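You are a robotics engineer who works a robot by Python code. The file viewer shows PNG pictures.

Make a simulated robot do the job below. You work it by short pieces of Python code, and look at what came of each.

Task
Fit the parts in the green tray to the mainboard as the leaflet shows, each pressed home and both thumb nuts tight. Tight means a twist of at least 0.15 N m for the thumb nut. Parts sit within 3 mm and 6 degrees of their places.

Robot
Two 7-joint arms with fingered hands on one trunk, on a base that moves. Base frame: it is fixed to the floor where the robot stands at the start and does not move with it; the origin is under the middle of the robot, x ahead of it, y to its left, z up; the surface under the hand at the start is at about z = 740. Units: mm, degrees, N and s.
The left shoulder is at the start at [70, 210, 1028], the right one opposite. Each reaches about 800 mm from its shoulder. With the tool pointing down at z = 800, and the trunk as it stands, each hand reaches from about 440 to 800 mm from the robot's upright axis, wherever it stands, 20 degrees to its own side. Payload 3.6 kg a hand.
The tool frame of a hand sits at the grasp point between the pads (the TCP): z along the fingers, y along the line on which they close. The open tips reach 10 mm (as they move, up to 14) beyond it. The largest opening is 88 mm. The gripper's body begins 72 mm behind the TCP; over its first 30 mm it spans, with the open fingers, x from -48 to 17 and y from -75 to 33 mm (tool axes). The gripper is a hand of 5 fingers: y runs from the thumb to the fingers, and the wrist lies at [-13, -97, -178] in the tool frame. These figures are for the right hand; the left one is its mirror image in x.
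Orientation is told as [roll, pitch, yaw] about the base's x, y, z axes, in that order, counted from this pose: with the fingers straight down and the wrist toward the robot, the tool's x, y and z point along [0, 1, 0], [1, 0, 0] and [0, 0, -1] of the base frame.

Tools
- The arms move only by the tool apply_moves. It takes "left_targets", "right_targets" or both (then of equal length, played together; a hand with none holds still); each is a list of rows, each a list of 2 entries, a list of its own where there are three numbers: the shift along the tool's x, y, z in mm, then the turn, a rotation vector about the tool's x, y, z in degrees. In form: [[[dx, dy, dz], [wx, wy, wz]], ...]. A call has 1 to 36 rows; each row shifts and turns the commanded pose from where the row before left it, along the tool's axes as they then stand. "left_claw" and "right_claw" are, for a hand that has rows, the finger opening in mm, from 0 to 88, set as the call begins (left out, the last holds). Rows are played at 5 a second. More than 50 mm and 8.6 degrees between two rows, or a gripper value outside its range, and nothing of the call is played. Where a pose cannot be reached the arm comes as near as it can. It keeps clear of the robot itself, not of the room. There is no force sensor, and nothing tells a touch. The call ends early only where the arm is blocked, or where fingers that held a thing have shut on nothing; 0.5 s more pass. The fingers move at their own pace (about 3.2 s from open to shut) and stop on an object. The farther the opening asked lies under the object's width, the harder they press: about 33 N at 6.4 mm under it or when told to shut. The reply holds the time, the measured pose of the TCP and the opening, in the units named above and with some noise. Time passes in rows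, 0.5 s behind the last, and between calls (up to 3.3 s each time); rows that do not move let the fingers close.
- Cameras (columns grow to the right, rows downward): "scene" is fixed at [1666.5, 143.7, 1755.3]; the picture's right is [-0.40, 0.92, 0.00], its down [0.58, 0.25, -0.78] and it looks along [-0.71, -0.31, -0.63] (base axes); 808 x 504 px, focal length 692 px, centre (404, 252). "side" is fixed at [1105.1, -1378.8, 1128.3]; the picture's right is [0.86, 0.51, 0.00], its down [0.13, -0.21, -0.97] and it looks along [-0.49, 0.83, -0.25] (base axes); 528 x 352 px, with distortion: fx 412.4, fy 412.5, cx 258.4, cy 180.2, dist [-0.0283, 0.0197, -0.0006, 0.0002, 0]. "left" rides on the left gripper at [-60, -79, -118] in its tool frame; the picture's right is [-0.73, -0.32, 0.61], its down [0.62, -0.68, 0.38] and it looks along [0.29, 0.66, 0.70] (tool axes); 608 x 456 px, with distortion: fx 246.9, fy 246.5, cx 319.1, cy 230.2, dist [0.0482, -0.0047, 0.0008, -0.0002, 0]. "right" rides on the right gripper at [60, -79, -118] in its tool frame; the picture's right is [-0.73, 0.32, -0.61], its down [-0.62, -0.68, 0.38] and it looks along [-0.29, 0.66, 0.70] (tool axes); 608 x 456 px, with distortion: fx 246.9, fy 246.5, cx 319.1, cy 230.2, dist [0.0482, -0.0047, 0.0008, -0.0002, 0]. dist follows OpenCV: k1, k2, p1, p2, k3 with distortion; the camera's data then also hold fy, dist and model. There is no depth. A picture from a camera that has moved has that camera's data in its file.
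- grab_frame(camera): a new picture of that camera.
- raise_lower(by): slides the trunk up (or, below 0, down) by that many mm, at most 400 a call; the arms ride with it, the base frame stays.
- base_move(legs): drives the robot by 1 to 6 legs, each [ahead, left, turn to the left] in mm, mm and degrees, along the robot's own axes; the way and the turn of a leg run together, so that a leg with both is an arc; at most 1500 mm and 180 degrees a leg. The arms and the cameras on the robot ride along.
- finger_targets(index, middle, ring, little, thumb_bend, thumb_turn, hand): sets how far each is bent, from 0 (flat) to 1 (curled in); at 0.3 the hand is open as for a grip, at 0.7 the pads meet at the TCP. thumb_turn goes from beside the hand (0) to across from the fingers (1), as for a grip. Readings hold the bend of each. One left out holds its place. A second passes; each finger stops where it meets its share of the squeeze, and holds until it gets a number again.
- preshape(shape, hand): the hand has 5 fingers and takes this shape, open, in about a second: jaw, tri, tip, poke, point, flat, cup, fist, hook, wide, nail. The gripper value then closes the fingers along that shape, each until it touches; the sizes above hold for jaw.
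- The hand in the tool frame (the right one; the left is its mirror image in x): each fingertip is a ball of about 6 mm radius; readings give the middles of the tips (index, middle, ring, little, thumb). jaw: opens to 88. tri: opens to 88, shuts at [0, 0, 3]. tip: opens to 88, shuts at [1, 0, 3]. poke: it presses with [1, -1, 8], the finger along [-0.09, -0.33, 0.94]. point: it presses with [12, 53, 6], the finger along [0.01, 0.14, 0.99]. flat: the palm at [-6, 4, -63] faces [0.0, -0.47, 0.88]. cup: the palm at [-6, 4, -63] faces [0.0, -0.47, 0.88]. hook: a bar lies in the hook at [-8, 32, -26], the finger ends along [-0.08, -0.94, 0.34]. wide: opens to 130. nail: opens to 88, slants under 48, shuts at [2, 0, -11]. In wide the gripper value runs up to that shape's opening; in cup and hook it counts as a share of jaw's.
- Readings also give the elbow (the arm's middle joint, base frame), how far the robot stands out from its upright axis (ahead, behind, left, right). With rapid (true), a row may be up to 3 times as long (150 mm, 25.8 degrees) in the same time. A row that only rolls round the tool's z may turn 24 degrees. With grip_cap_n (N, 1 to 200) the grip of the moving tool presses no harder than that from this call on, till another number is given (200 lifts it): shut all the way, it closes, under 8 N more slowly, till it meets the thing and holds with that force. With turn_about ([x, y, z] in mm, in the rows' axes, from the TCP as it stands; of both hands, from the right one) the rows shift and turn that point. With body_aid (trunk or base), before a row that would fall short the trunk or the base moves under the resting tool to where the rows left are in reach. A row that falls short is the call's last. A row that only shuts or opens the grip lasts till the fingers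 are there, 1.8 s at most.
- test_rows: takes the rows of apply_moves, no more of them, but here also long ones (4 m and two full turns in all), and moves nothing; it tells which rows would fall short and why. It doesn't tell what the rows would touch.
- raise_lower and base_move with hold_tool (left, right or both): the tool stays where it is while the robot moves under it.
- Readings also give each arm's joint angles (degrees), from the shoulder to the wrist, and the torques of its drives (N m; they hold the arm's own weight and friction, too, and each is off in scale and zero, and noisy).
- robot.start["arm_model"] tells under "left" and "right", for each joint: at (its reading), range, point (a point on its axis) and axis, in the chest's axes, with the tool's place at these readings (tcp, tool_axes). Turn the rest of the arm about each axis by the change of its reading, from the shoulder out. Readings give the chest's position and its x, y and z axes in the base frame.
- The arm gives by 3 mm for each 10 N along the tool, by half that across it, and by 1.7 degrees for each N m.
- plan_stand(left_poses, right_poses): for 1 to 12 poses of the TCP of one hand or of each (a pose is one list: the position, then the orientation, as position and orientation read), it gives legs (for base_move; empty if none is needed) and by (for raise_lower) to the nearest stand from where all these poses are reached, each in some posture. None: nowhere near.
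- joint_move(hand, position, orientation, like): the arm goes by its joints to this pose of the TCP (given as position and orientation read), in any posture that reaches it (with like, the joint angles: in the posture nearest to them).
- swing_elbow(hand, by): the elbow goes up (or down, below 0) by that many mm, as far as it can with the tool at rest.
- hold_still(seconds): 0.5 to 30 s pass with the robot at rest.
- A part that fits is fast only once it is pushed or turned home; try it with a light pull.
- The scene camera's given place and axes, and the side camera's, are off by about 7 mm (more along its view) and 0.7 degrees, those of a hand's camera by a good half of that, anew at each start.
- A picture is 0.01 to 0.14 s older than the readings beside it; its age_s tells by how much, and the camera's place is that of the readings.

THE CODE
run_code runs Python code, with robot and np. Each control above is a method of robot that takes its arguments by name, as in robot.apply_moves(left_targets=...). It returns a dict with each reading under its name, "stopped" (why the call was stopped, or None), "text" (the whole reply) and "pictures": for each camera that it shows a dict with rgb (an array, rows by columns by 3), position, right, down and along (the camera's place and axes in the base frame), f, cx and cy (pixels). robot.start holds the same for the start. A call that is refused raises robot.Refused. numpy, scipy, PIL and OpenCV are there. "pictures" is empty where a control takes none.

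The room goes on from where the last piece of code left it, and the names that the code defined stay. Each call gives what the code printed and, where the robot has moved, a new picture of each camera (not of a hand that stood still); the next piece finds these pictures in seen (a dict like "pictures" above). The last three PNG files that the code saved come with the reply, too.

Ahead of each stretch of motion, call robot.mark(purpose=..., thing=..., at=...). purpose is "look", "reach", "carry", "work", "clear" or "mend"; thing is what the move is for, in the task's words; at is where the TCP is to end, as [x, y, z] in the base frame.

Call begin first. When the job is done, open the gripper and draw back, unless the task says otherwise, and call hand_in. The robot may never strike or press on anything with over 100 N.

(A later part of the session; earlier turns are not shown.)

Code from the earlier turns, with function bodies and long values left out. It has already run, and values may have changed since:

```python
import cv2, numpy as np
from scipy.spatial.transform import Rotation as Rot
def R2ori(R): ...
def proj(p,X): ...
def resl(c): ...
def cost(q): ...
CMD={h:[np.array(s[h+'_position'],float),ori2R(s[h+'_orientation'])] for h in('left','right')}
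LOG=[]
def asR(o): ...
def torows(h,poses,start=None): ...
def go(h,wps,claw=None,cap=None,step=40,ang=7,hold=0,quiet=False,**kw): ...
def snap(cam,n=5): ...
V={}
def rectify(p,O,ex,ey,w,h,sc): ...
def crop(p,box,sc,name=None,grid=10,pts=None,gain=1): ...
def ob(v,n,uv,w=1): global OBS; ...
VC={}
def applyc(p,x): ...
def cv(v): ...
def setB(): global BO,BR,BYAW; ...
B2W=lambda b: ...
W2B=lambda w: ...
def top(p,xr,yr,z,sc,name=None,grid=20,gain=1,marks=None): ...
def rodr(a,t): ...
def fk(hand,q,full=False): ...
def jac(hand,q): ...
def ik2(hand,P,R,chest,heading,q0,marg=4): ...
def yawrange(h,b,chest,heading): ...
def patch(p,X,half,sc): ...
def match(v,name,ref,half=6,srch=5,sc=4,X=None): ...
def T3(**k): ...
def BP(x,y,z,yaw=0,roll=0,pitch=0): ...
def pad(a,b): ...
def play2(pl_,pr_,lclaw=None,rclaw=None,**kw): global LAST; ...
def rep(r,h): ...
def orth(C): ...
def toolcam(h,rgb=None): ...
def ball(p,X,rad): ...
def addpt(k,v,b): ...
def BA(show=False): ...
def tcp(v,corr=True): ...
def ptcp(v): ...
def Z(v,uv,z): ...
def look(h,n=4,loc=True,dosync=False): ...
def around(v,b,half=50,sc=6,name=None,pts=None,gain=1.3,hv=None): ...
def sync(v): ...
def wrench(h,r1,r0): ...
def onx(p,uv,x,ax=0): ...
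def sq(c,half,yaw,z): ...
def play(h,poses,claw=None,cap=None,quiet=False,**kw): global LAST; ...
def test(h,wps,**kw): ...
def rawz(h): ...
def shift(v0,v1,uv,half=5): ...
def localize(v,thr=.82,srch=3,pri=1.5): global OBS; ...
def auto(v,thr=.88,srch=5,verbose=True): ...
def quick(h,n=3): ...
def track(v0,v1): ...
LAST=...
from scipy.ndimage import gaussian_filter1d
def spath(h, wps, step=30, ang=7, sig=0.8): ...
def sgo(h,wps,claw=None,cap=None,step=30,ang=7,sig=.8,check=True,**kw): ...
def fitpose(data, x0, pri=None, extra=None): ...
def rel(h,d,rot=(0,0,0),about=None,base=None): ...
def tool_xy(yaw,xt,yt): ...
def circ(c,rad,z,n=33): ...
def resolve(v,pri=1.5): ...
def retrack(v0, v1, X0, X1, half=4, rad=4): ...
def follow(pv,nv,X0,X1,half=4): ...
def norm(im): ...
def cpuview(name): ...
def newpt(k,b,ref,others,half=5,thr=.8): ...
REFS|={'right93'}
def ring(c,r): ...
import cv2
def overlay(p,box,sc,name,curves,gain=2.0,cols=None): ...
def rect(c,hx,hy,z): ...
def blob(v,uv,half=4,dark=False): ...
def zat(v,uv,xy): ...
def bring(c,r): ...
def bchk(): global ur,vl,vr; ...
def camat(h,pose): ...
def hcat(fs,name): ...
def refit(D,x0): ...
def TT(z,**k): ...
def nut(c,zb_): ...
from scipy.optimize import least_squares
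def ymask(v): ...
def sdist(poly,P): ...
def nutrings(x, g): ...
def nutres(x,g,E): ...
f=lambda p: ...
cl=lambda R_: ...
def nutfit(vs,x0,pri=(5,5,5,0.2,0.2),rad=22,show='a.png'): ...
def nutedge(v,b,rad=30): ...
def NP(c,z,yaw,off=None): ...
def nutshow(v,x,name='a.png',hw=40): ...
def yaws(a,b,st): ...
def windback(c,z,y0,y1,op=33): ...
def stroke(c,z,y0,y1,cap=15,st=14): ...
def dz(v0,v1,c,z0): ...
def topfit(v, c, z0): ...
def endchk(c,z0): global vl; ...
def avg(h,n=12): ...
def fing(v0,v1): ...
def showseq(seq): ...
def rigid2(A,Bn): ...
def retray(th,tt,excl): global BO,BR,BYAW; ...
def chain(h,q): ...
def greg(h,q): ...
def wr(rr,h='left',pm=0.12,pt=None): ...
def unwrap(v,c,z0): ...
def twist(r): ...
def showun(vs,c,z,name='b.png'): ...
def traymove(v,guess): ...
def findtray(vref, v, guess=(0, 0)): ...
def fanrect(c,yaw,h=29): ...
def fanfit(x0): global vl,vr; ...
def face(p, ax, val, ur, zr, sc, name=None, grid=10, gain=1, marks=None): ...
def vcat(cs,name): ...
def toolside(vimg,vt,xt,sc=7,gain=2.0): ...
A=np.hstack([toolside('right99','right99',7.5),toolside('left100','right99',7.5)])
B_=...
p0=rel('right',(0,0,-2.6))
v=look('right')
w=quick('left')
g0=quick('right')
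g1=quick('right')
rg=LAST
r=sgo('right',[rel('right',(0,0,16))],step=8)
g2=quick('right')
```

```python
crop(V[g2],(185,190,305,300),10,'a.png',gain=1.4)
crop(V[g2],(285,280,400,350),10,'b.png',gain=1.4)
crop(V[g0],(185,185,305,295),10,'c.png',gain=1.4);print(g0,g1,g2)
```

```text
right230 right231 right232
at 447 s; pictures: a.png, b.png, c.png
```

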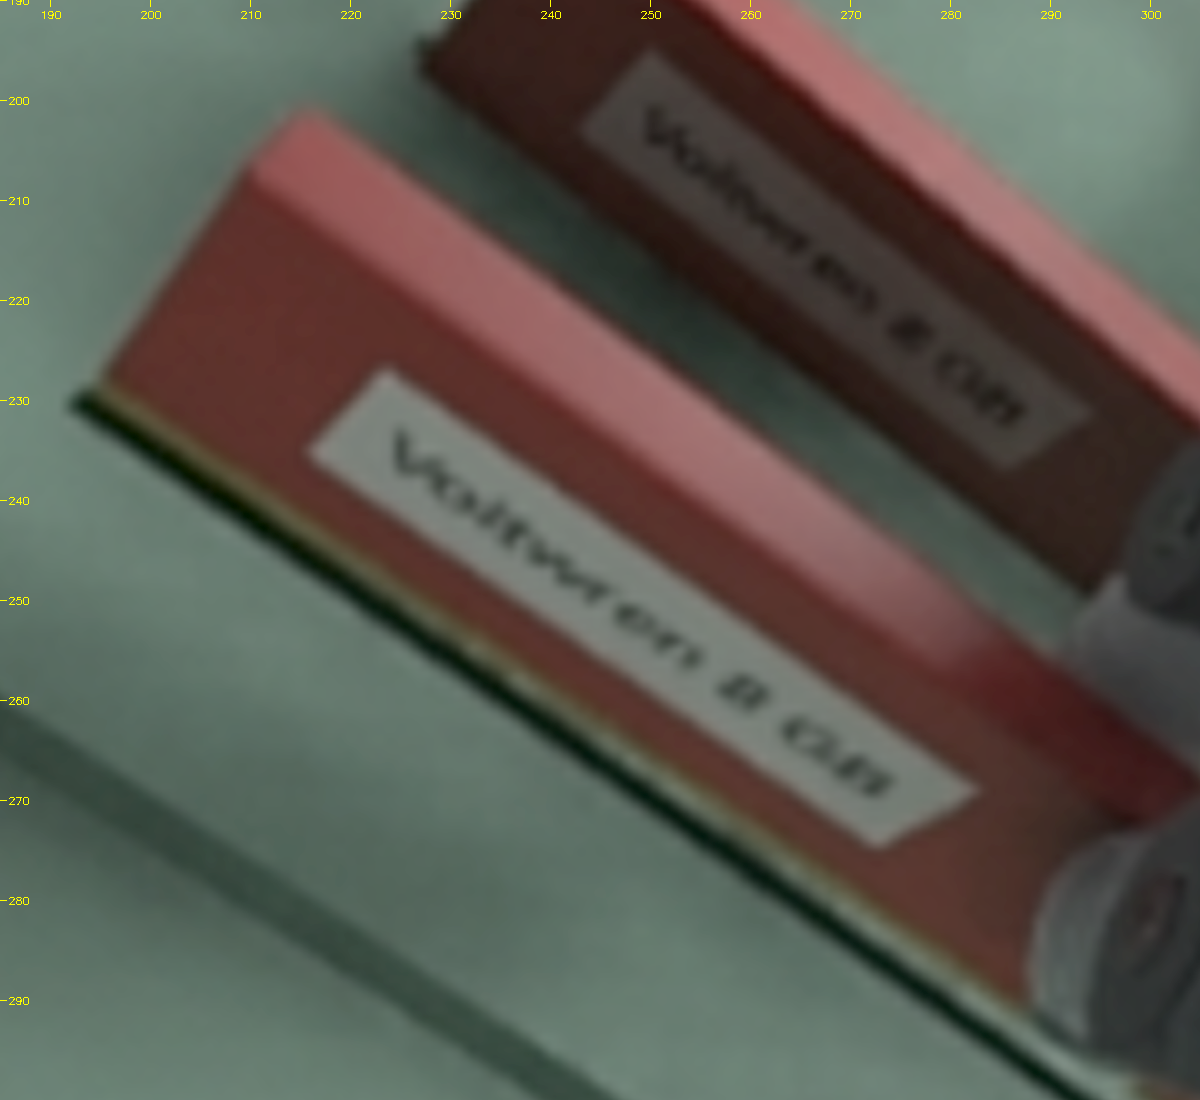

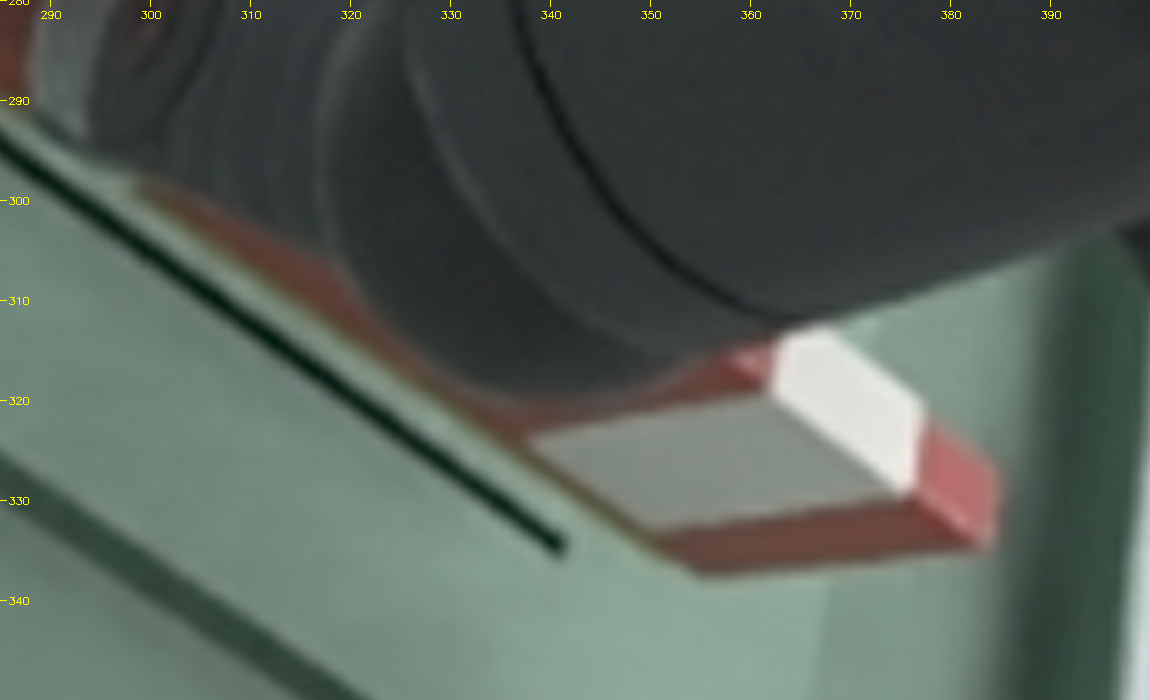

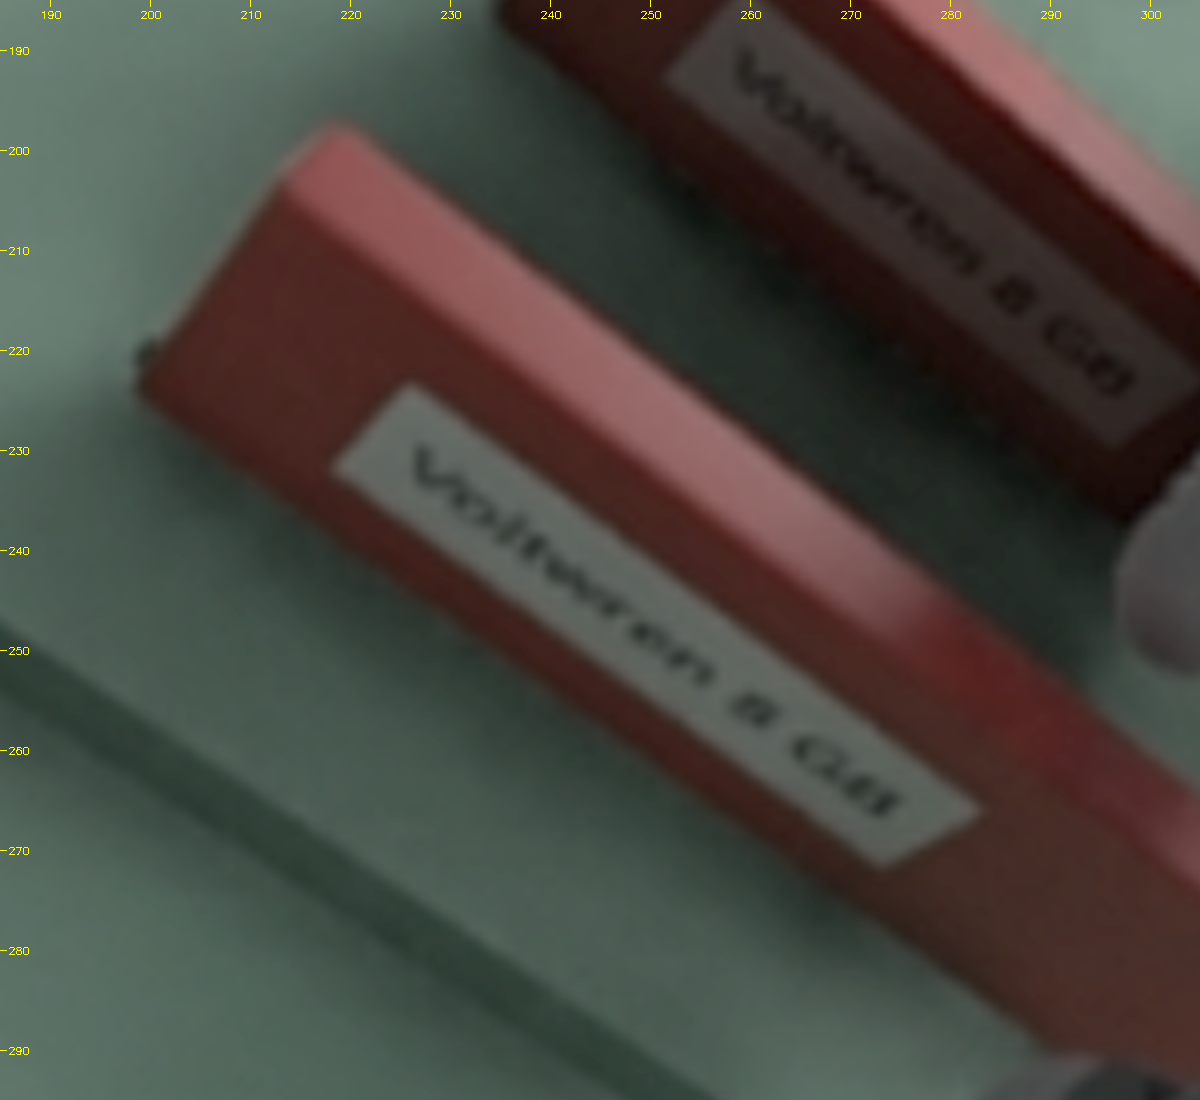

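```python
Tm,Hm=5.8,26.3
RM={'tln':(-Tm/2,66,0),'tlf':(Tm/2,66,0),'bln':(-Tm/2,66,-Hm),'lTL':(-Tm/2,54.9,-6.8),'lBL':(-Tm/2,54.9,-19),'lTR':(-Tm/2,14.9,-6.8),'lBR':(-Tm/2,14.9,-19),'trn':(-Tm/2,-66,0),'trf':(Tm/2,-66,0),'brn':(-Tm/2,-66,-Hm),'sTL':(-Tm/2,-44.7,0),'sTR':(-Tm/2,-58.6,0),'blf':(Tm/2,66,-Hm)}
U0={'tln':(213,203),'tlf':(218.8,196.3),'bln':(198.5,224),'lTL':(226.2,223),'lBL':(218,231.7),'lTR':(283.4,266),'lBR':(273.2,271.9)}
U2={'tln':(209.5,207),'tlf':(215.5,199.7),'bln':(195,228),'lTL':(223.5,226.6),'lBL':(215.6,235.2),'lTR':(283.2,269),'lBR':(272.7,275),'trn':(384,334.7),'trf':(385.3,327),'brn':(354.5,337.4),'sTL':(362,319.2),'sTR':(376.3,329.5)}
for g,U in [(g0,U0),(g2,U2)]:
    VC[g]=np.zeros(6)
    P,R=tcp(g);print(W2B(P),R2ori(R)-[0,0,BYAW])
    x=fitpose([(g,RM[k],np.array(U[k])) for k in U],list(W2B(P)+[0,0,5])+[0,0,0]);print('rel',x[:3]-W2B(P))
```

```text
[  84.84 -213.    778.06] [-0.06 -0.15 -0.2 ]
pose [  83.7  -214.56  780.4    -0.64    0.25   -1.17] sd [0.51 0.19 0.64 0.77 0.87 0.57] 
res [[-0.6, 0.1], [0.5, 0.1], [-0.4, 0.3], [0.0, -0.4], [0.7, -0.3], [-0.1, 0.1], [0.1, -0.0]]
rel [-1.14 -1.56  2.34]
[  85.13 -212.88  793.44] [-0.04 -0.22 -0.17]
pose [  82.1  -214.73  797.11    0.51   -0.22    1.43] sd [0.27 0.11 0.41 0.4  0.69 0.27] 
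res [[-0.6, 0.3], [0.3, 0.2], [-1.1, -0.1], [0.2, -0.0], [0.2, -0.2], [0.1, 0.0], [0.2, -0.6], [-0.1, 0.4], [-0.4, -0.4], [0.5, 0.6], [-0.1, -0.4], [0.1, 0.1]]
rel [-3.03 -1.85  3.67]
at 447 s; pictures: none, as the robot has not moved
```

```python
sgo('right',[BP(72,-203,826,0),BP(-28,-75,845,-1),BP(-39.5,1.9,836,-1.3),BP(-39.5,1.9,808,-1.3)],step=26)
vr=look('right'); vl=quick('left'); localize(vl)
crop(V[vr],(170,185,400,355),6,'a.png',gain=1.4)
around(vl,(-42,10,790),65,8,'b.png',gain=1.4);
```

```text
right t 449.9 stop None B [-41.48   3.19 808.2 ] ori [ 0.    0.1  -1.39] gap 1.2 | cmd [-39.5   1.9 808. ] [ 0.   0.  -1.3]
   q [98.0, -1.6, -115.7, 107.3, 54.4, -78.5, 120.1] tau [11.93, 1.21, 4.97, 0.28, -0.41, -0.19, 0.14] chest [121.4, 5.6, 1089.3] 
   tips [[6.7, 4.9, 4.5], [-8.6, 5.1, 2.8], [-21.7, -4.8, -54.8], [-31.3, -5.0, -58.9], [0.1, -8.8, 2.2]]
right233 n 4 rms 0.2 corr [ 1.12  3.14  0.93  0.    0.01 -0.06]
right233 raw [-39.63   4.51 809.16] [ 0.06 -0.02 -1.34] minus cmd [-0.13  2.61  1.16]
right233 vis [-40.85   1.46 808.03] [ 0.02 -0.01 -1.3 ] minus cmd [-1.35 -0.44  0.03]
left234 n 8 rms 0.34 corr [-0.31 -0.84 -0.45  0.04 -0.01 -0.04]
left234 box (np.float64(274.0), np.float64(79.0)) scale 8
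at 450 s; pictures: scene, right, side, a.png, b.png
```

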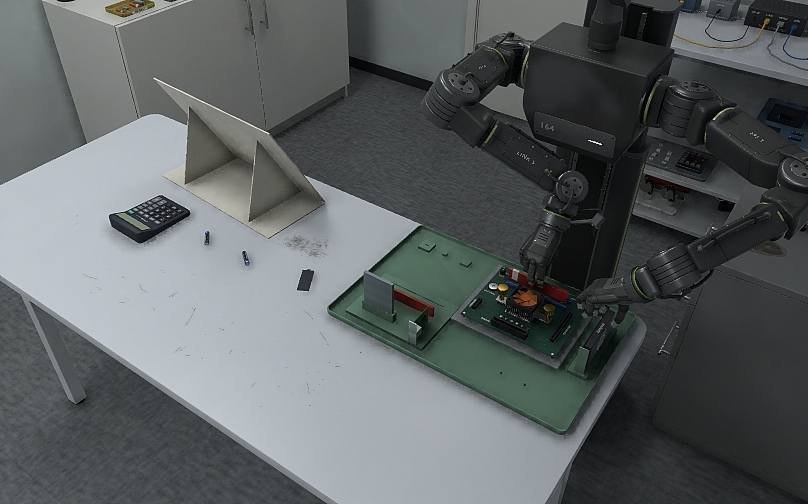

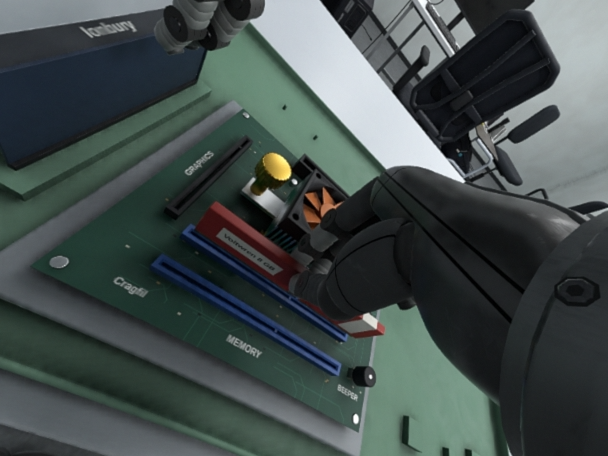

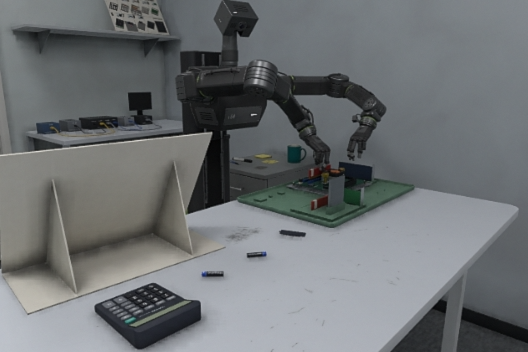

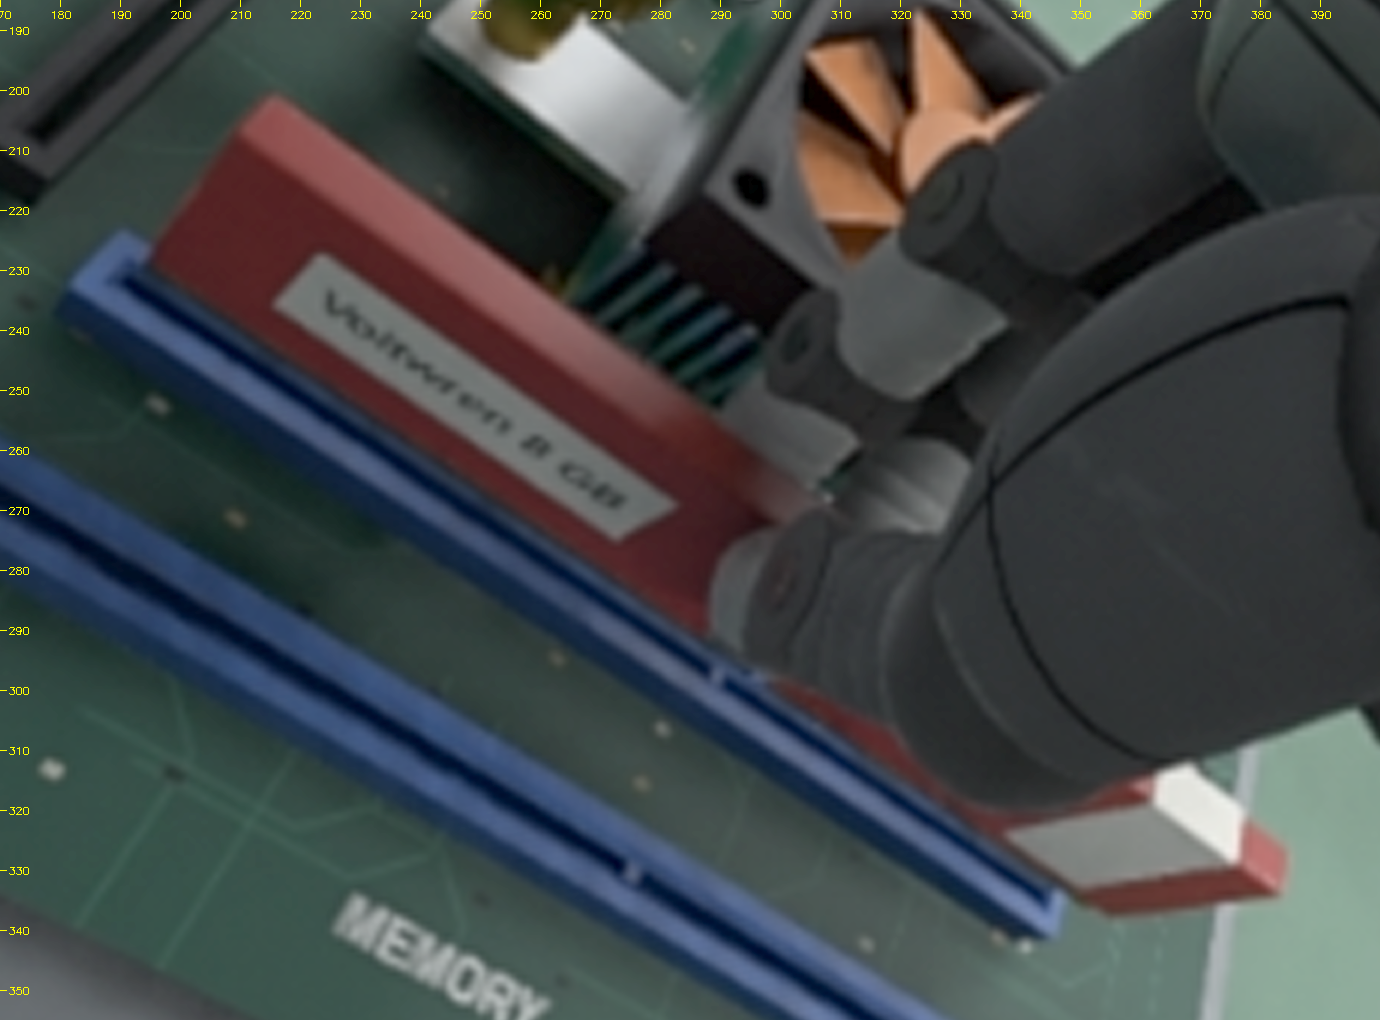

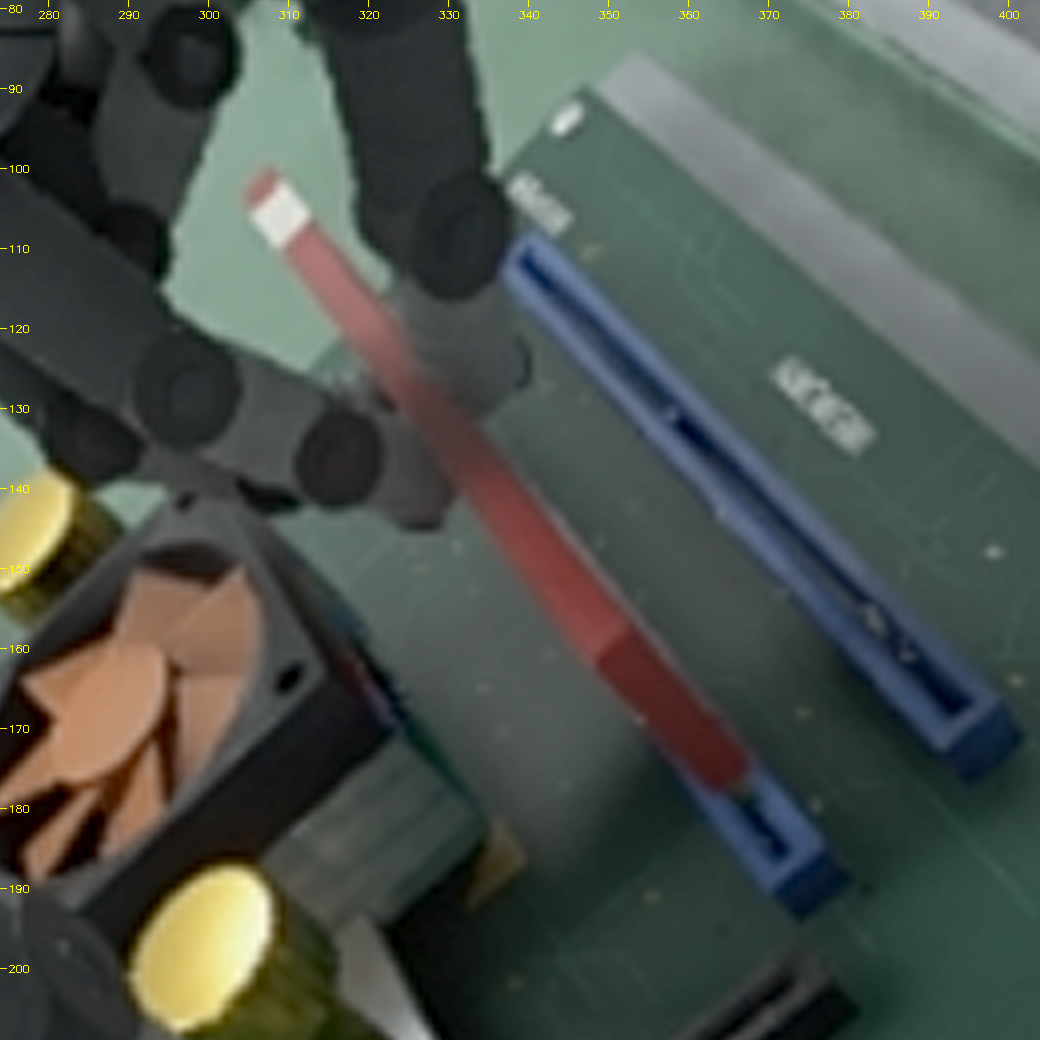

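```python
from scipy.ndimage import map_coordinates
def edgemeas(v,A,B,srch=2.,seg=9.):
    p=cv(v);ua,ub=proj(p,A),proj(p,B);L=np.linalg.norm(ub-ua);n=max(1,int(L/seg));img=V[v]['rgb'].astype(float);out=[]
    s=np.arange(-srch-.75,srch+.76,.25)
    for i in range(n):
        ts=(i+np.linspace(.1,.9,7))/n;X=A+ts[:,None]*(B-A);u=proj(p,X);d=u[-1]-u[0];d/=np.linalg.norm(d);nn=np.array([-d[1],d[0]])
        if u.min()<4 or u[:,0].max()>603 or u[:,1].max()>451:continue
        q=u[:,None,:]+s[None,:,None]*nn
        pr=np.stack([map_coordinates(img[...,c],[q[...,1],q[...,0]],order=1).mean(0) for c in range(3)],1)
        pr=gaussian_filter1d(pr,1.6,axis=0,mode='nearest');g=np.linalg.norm(np.gradient(pr,axis=0),axis=1)*4
        k=3+np.argmax(g[3:-3])
        if k in(3,len(s)-4) or g[k]<4:continue
        o=s[k]+.25*.5*(g[k-1]-g[k+1])/(g[k-1]-2*g[k]+g[k+1]);out.append((ts[3],u[3]+o*nn,nn,g[k]))
    return out
def MX(x,m): return B2W(np.array(x[:3])+Rot.from_euler('xyz',x[3:6],degrees=True).as_matrix()@np.array(m,float))
def edgefit(E,x0,srchs=(2.5,1.5,1.2),pri=(5,5,5,5,5,5),show=True):
    # E: list of (view,A,B) or function of the extra parameters
    x0=np.array(x0,float);x=x0.copy();Ef=E if callable(E) else (lambda q:E)
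    for sr in srchs:
        M=[(i,*m) for i,(v,A,B) in enumerate(Ef(x[6:])) for m in edgemeas(v,MX(x,A),MX(x,B),sr)]
        cams={e[0]:cv(e[0]) for e in Ef(x[6:])}
        def f(y):
            Ey=[(v,MX(y,A),MX(y,B)) for v,A,B in Ef(y[6:])]
            return np.r_[[(proj(cams[Ey[i][0]],Ey[i][1]+t*(Ey[i][2]-Ey[i][1]))-u)@nn/.3 for i,t,u,nn,g in M],(y-x0)/np.array(pri)]
        r=least_squares(f,x,loss='soft_l1');x=r.x
    print('pose',x.round(2),'sd',np.sqrt(np.diag(np.linalg.inv(r.jac.T@r.jac))).round(2),'n',len(M),'rms',(np.sqrt((r.fun[:len(M)]**2).mean())*.3).round(2))
    if show:print('  edges',[(i,sum(m[0]==i for m in M),round(float(np.mean([r.fun[j]*.3 for j,m in enumerate(M) if m[0]==i] or [9])),2)) for i in range(len(Ef(x[6:])))])
    return x
def eshow(E,x,v,sc,name,gain=1.3,m=12):
    cs=[[MX(x,A)+t*(MX(x,B)-MX(x,A)) for t in np.linspace(0,1,6)] for w,A,B in E if w==v]
    u=proj(cv(v),np.array(cs).reshape(-1,3));box=[max(0,int(u[:,0].min()-m)),max(0,int(u[:,1].min()-m)),min(608,int(u[:,0].max()+m)),min(456,int(u[:,1].max()+m))]
    overlay(cv(v),box,sc,name,cs,gain,cols=[(0,255,255)]*len(cs))
def ramE(q,vr,vl):
    t,L,H,l0,l1,z0,z1,s0,s1=q
    E=[(vr,(-t,64,0),(-t,22,0)),(vr,(t,64,0),(t,25,0)),(vr,(-t+.8,L,0),(t-.8,L,0)),(vr,(-t,L,-2),(-t,L,-22)),
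       (vr,(-t,l0-1,z0),(-t,l1+1,z0)),(vr,(-t,l0-1,z1),(-t,l1+1,z1)),(vr,(-t,l0,z0-1.5),(-t,l0,z1+1.5)),(vr,(-t,l1,z0-1.5),(-t,l1,z1+1.5)),
       (vr,(-t,-L,-2),(-t,-L,-22)),(vr,(-t+.8,-L,0),(t-.8,-L,0)),(vr,(-t,s0,-2),(-t,s0,-21)),(vr,(-t,s1,-2),(-t,s1,-21)),(vr,(-t,-59.5,0),(-t,-65,0)),(vr,(t,-59.5,0),(t,-65,0))]
    if vl: E+=[(vl,(-t,62,0),(-t,25,0)),(vl,(t,62,0),(t,25,0)),(vl,(-t,-15,0),(-t,-42,0)),(vl,(t,-15,0),(t,-42,0)),(vl,(-t,L,-2),(-t,L,-H+2)),(vl,(t,L,-2),(t,L,-H+2)),(vl,(-t+1,L,0),(t-1,L,0)),(vl,(-t+1,L,-H),(t-1,L,-H)),(vl,(-t+1,s0,0),(t-1,s0,0)),(vl,(-t+1,s1,0),(t-1,s1,0))]
    return E
RQ=np.array([2.9,66,26.3,54.9,14.9,-6.8,-19,-44.7,-58.6])
UL={'tln':(352.7,156.8),'tlf':(348,161),'bln':(367.8,174.5),'blf':(363.5,178.5),'trn':(307.7,99.8),'trf':(304.3,103)}
x=fitpose([(vr,RM[k],np.array(U2[k])) for k in U2]+[(vl,RM[k],np.array(UL[k])) for k in UL],[-43,0,811.5,0,0,0])
xr=edgefit(lambda q:ramE(q,vr,vl),np.r_[x,RQ],pri=[5]*6+[.4]*9)
eshow(ramE(xr[6:],vr,vl),xr,vr,6,'a.png');eshow(ramE(xr[6:],vr,vl),xr,vl,9,'b.png')
```

```text
pose [-43.42  -0.37 810.96   0.06   0.04  -0.05] sd [0.14 0.12 0.18 0.16 0.6  0.13] 
res [[-0.3, 0.4], [0.5, 0.4], [-0.4, -0.0], [0.3, -0.1], [0.6, -0.2], [-0.2, -0.3], [0.1, -0.8], [-0.3, 0.3], [-0.5, -0.4], [0.6, 0.7], [-0.4, -0.6], [-0.1, -0.0], [0.7, -0.4], [-0.1, 0.3], [0.5, -0.4], [-0.4, 0.0], [0.0, -0.9], [-0.2, -0.2]]
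pose [-43.03  -0.26 810.53  -0.21   1.61  -0.14   2.73  66.01  26.16  54.9   14.5   -7.44 -19.7  -45.32 -58.62] sd [0.13 0.23 0.19 0.19 0.57 0.13 0.05 0.21 0.32 0.22 0.26 0.18 0.35 0.3  0.28] n 59 rms 0.18
  edges [(0, 9, 0.08), (1, 8, -0.06), (2, 1, 0.01), (3, 2, -0.12), (4, 7, -0.03), (5, 7, -0.03), (6, 1, -0.0), (7, 1, 0.12), (8, 2, -0.18), (9, 1, -0.08), (10, 2, 0.09), (11, 2, 0.01), (12, 1, -0.05), (13, 1, -0.16), (14, 2, -0.09), (15, 2, 0.33), (16, 1, -0.54), (17, 1, 0.47), (18, 2, -0.26), (19, 2, -0.03), (20, 1, -0.59), (21, 1, -0.1), (22, 1, -0.12), (23, 1, 0.02)]
at 450 s; pictures: a.png, b.png
```

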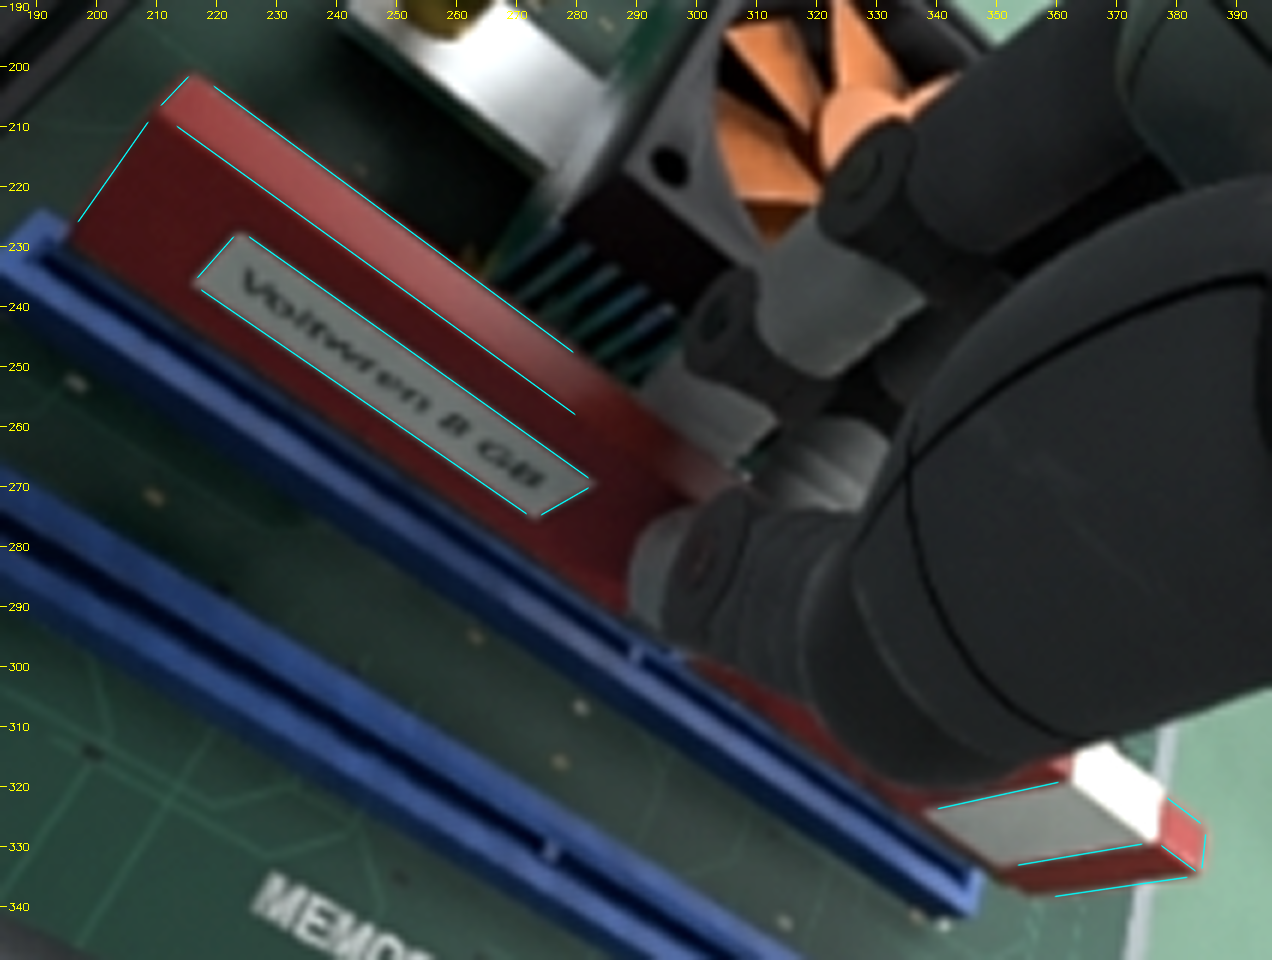

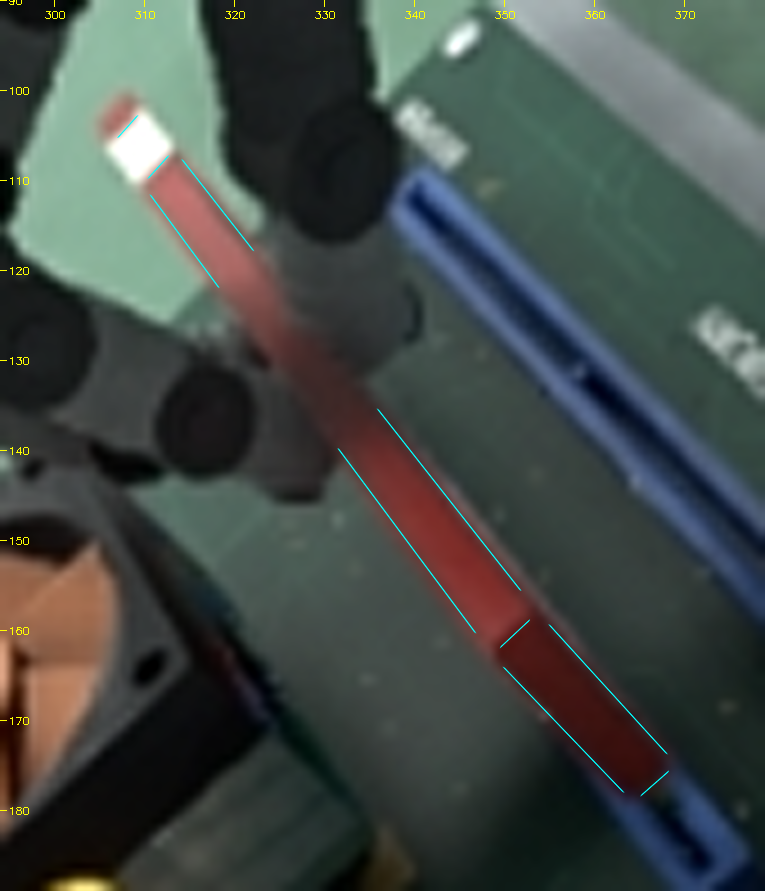

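```python
RQ=xr[6:].copy()
def ramfit(x0,pics=True):
    global vr,vl
    vr=look('right'); vl=quick('left'); localize(vl)
    E=ramE(RQ,vr,vl);x=edgefit(E,x0[:6],srchs=(3,2,1.5,1.2),show=False)
    print('tab ends',W2B(MX(x,(0,66,-31))).round(2),W2B(MX(x,(0,-66,-31))).round(2),'top-tcp',(x[:3]-W2B(tcp(vr)[0])).round(2))
    if pics: eshow(E,x,vr,5,'t0.png');eshow(E,x,vl,8,'t1.png');hcat(['t0.png','t1.png'],'a.png');import os;os.remove('t0.png');os.remove('t1.png')
    return x
REFS.add('right233')
xr=ramfit(xr)
```

```text
right235 n 4 rms 0.21 corr [ 1.12  3.16  0.95  0.    0.01 -0.06]
right235 raw [-39.63   4.51 809.16] [ 0.06 -0.02 -1.34] minus cmd [-0.13  2.61  1.16]
right235 vis [-40.85   1.44 808.  ] [ 0.02 -0.01 -1.29] minus cmd [-1.35 -0.46  0.  ]
left236 n 8 rms 0.34 corr [-0.32 -0.83 -0.45  0.04 -0.01 -0.04]
pose [-43.03  -0.28 810.5   -0.21   1.62  -0.15] sd [0.08 0.08 0.12 0.12 0.26 0.07] n 59 rms 0.18
tab ends [-43.74  65.6  779.27] [-44.07 -66.39 779.76] top-tcp [-2.18 -1.73  2.5 ]
at 450 s; pictures: a.png
```

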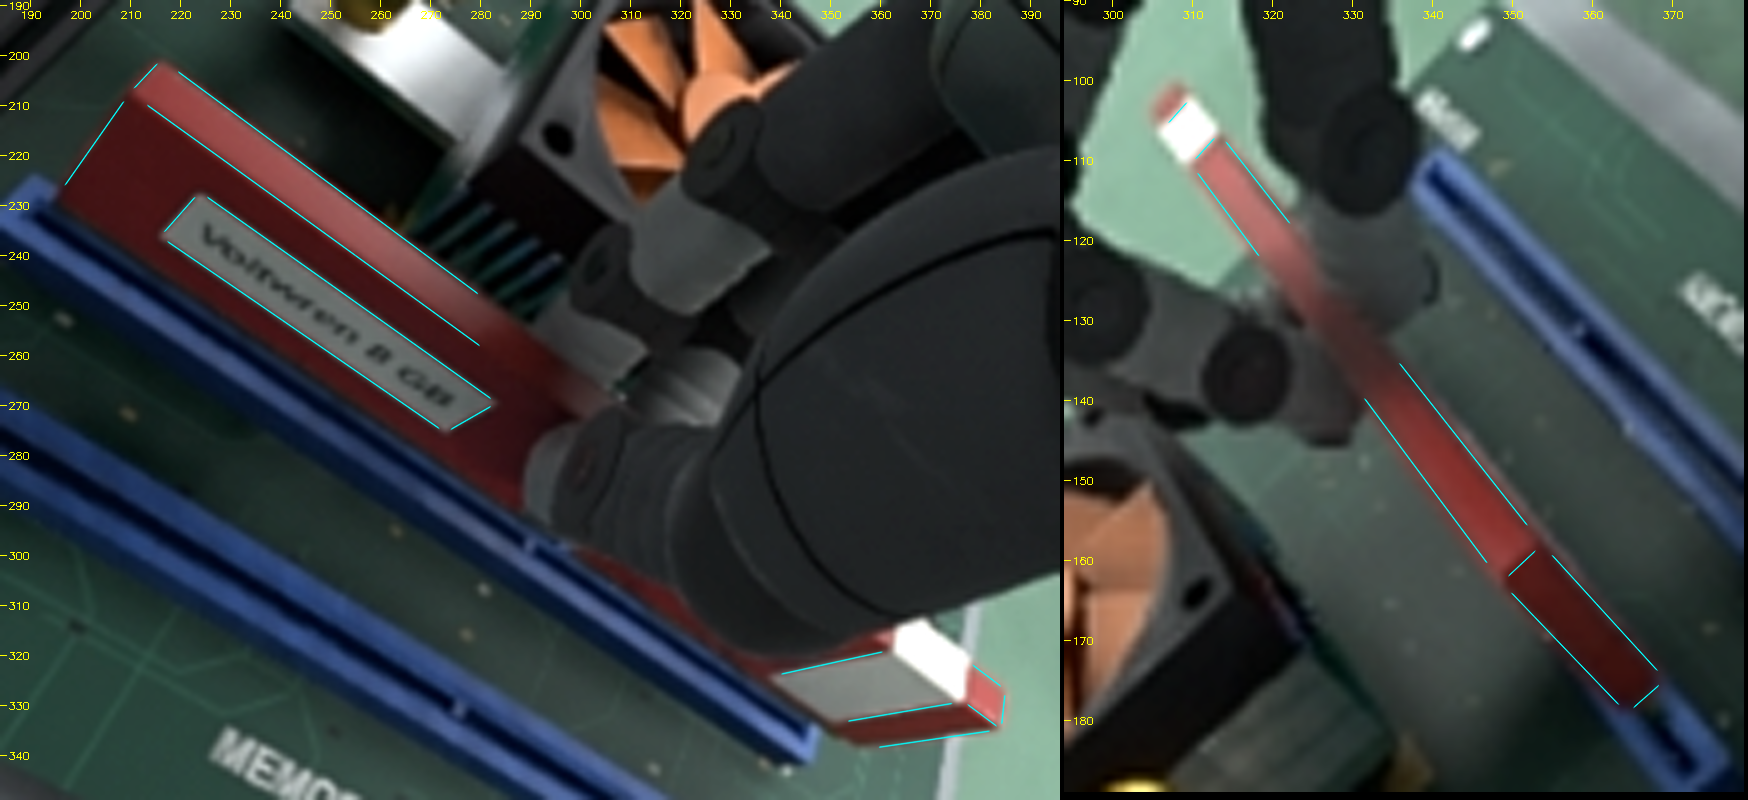

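```python
rfree=sgo('right',[rel('right',(.9,.7,-5.3),rot=(0,0,.1))],step=5)
xr=ramfit(xr+np.array([1.4,.3,-6,0,0,0]))
```

```text
right t 450.9 stop None B [-39.18   4.39 802.7 ] ori [ 0.    0.1  -1.39] gap 0.6 | cmd [-38.6   2.6 802.7] [ 0.   0.  -1.2]
   q [96.4, -1.3, -115.1, 106.6, 53.2, -79.2, 119.2] tau [11.59, 0.45, 4.55, 0.08, -0.3, -0.43, 0.08] chest [123.1, 4.5, 1087.7] 
   tips [[6.7, 4.3, 4.0], [-8.0, 6.2, 3.3], [-21.7, -4.8, -54.8], [-31.3, -5.0, -58.9], [-1.2, -7.1, 1.1]]
right237 n 4 rms 0.2 corr [ 0.78  4.05  1.66  0.01 -0.   -0.05]
right237 raw [-37.79   5.75 804.85] [ 0.12  0.02 -1.33] minus cmd [0.81 3.15 2.15]
right237 vis [-39.27   2.21 802.63] [ 0.09  0.03 -1.29] minus cmd [-0.67 -0.39 -0.07]
left238 n 8 rms 0.35 corr [-0.3  -0.87 -0.5   0.05 -0.01 -0.03]
pose [-40.59  -0.04 804.93   0.07   6.75   2.63] sd [0.09 0.08 0.13 0.13 0.29 0.09] n 59 rms 0.23
tab ends [-47.25  65.76 774.23] [-41.21 -66.1  774.07] top-tcp [-1.31 -2.25  2.31]
at 451 s; pictures: scene, right, side, a.png
```

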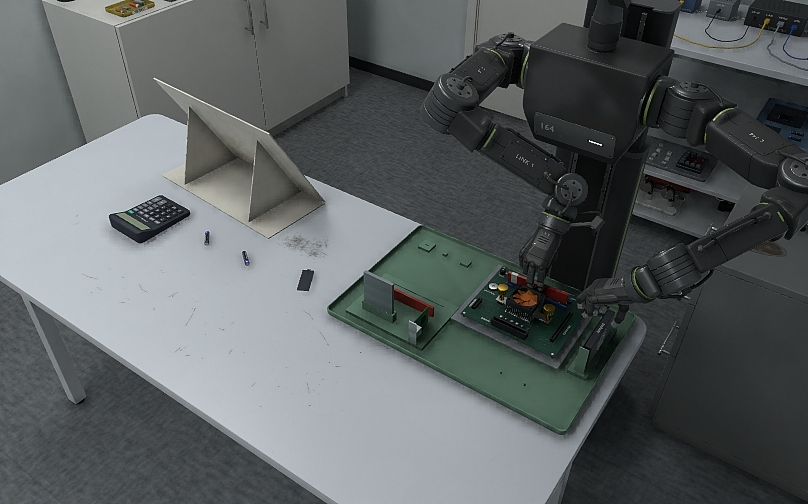

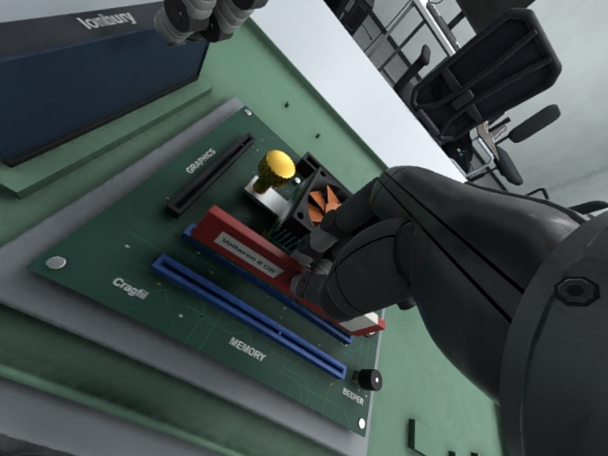

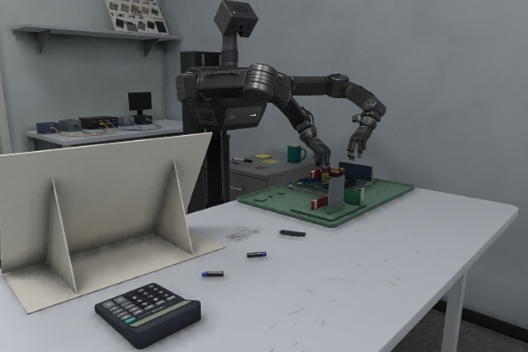

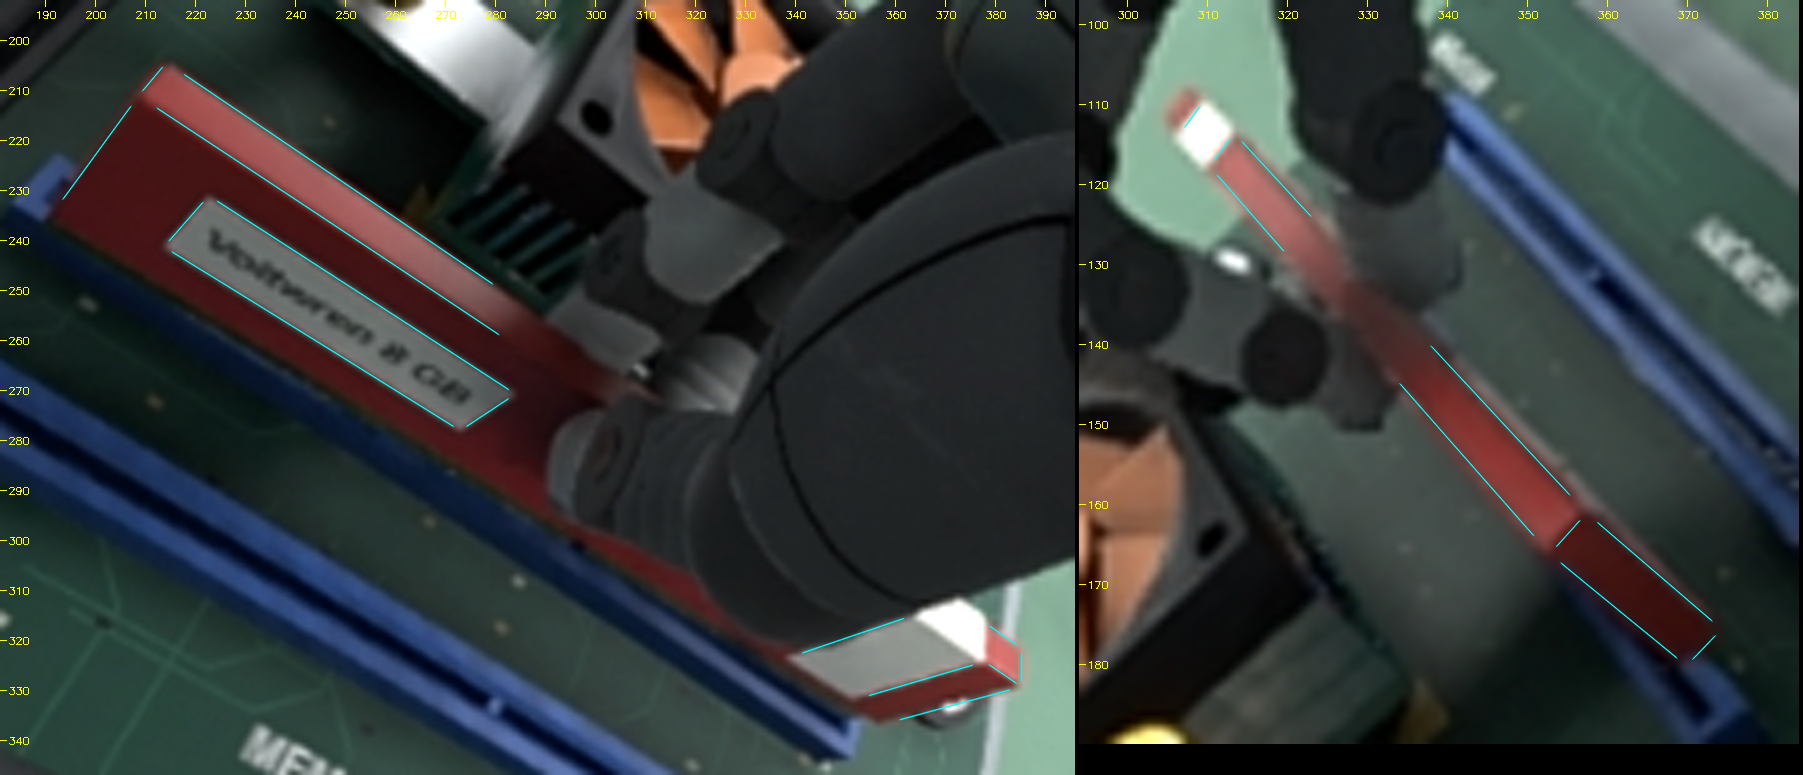

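```python
xr=ramfit(xr)
r=robot.grab_frame(camera='right'); print({k:r[k] for k in r if k.startswith('right') or k=='t'})
for h,r_,c in LOG[-6:]: print(r_['t'],r_['right_bend'],r_['right_finger_gap'],r_['right_joint torques'])
print(LOG[-1][1]['text'])
around(vl,(-44,66,778),22,20,'b.png',gain=1.6);
```

```text
right239 n 4 rms 0.19 corr [ 0.79  4.08  1.7   0.01 -0.   -0.05]
right239 raw [-37.79   5.75 804.85] [ 0.12  0.02 -1.33] minus cmd [0.81 3.15 2.15]
right239 vis [-39.26   2.17 802.6 ] [ 0.09  0.03 -1.29] minus cmd [-0.66 -0.43 -0.1 ]
left240 n 8 rms 0.35 corr [-0.31 -0.86 -0.49  0.05 -0.01 -0.03]
pose [-40.58  -0.08 804.92   0.09   6.74   2.64] sd [0.09 0.08 0.13 0.13 0.29 0.09] n 59 rms 0.23
tab ends [-47.25  65.73 774.24] [-41.19 -66.13 774.03] top-tcp [-1.32 -2.25  2.32]
{}
441.4 [0.58, 0.58, 0.95, 0.96, 0.58, 1.0] 26.0 [13.36, -0.79, 5.16, 0.42, -0.33, -0.08, 0.11]
442.6 [0.58, 0.58, 0.95, 0.96, 0.58, 1.0] 26.0 [12.97, -0.84, 5.09, 0.34, -0.34, -0.03, 0.14]
445.2 [0.7, 0.71, 1.0, 1.0, 0.67, 1.0] 1.2 [12.74, -0.58, 4.67, 1.37, 0.11, 0.11, 0.04]
446.6 [0.7, 0.71, 1.0, 1.0, 0.67, 1.0] 1.2 [14.03, -0.06, 5.43, 0.02, -0.23, 0.09, 0.07]
449.9 [0.7, 0.7, 1.0, 1.0, 0.67, 1.0] 1.2 [11.93, 1.21, 4.97, 0.28, -0.41, -0.19, 0.14]
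450.9 [0.7, 0.7, 1.0, 1.0, 0.67, 1.0] 0.6 [11.59, 0.45, 4.55, 0.08, -0.3, -0.43, 0.08]
t: 450.9
left_position: [639.8, 140.2, 835.6]
left_orientation: [-0.4, -0.1, -101.8]
left_finger_gap: 38.2
left_shape: tri
left_bend: [0.52, 0.51, 0.95, 0.96, 0.53, 1.0]
left_fingertips: [[-7.0, 26.3, 4.5], [6.7, 25.5, 4.1], [21.0, -5.3, -46.9], [30.2, -7.6, -52.0], [0.4, -26.6, 3.0]]
left_joint angles: [94.3, 62.6, -109.1, 95.7, 126.8, -57.9, -71.4]
left_joint torques: [10.31, -0.71, 6.65, -0.94, 0.29, 0.16, 0.02]
left_elbow: [453.7, 413.2, 1089.7]
right_position: [557.7, 2.9, 802.7]
right_orientation: [0.0, 0.1, -13.4]
right_finger_gap: 0.6
right_shape: tri
right_bend: [0.7, 0.7, 1.0, 1.0, 0.67, 1.0]
right_fingertips: [[6.7, 4.3, 4.0], [-8.0, 6.2, 3.3], [-21.7, -4.8, -54.8], [-31.3, -5.0, -58.9], [-1.2, -7.1, 1.1]]
right_joint angles: [96.4, -1.3, -115.1, 106.6, 53.2, -79.2, 119.2]
right_joint torques: [11.59, 0.45, 4.55, 0.08, -0.3, -0.43, 0.08]
right_elbow: [443.6, -251.7, 1108.3]
right joints allow a turn about the tool's z of: [40.0, -80.0]
trunk travel left (down, up): [-625.0, 315.0]
robot x, y, heading: [119.8, 5.1, -12.6]
stands out: [539.0, 267.0, 542.0, 270.0]
chest position: [123.1, 4.5, 1087.7]
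chest axes: [[0.9754, -0.2204, -0.0027], [0.2204, 0.9754, -0.0017], [0.003, 0.0011, 1.0]]
left240 box (np.float64(348.0), np.float64(158.0)) scale 20
at 451 s; pictures: a.png, b.png
```

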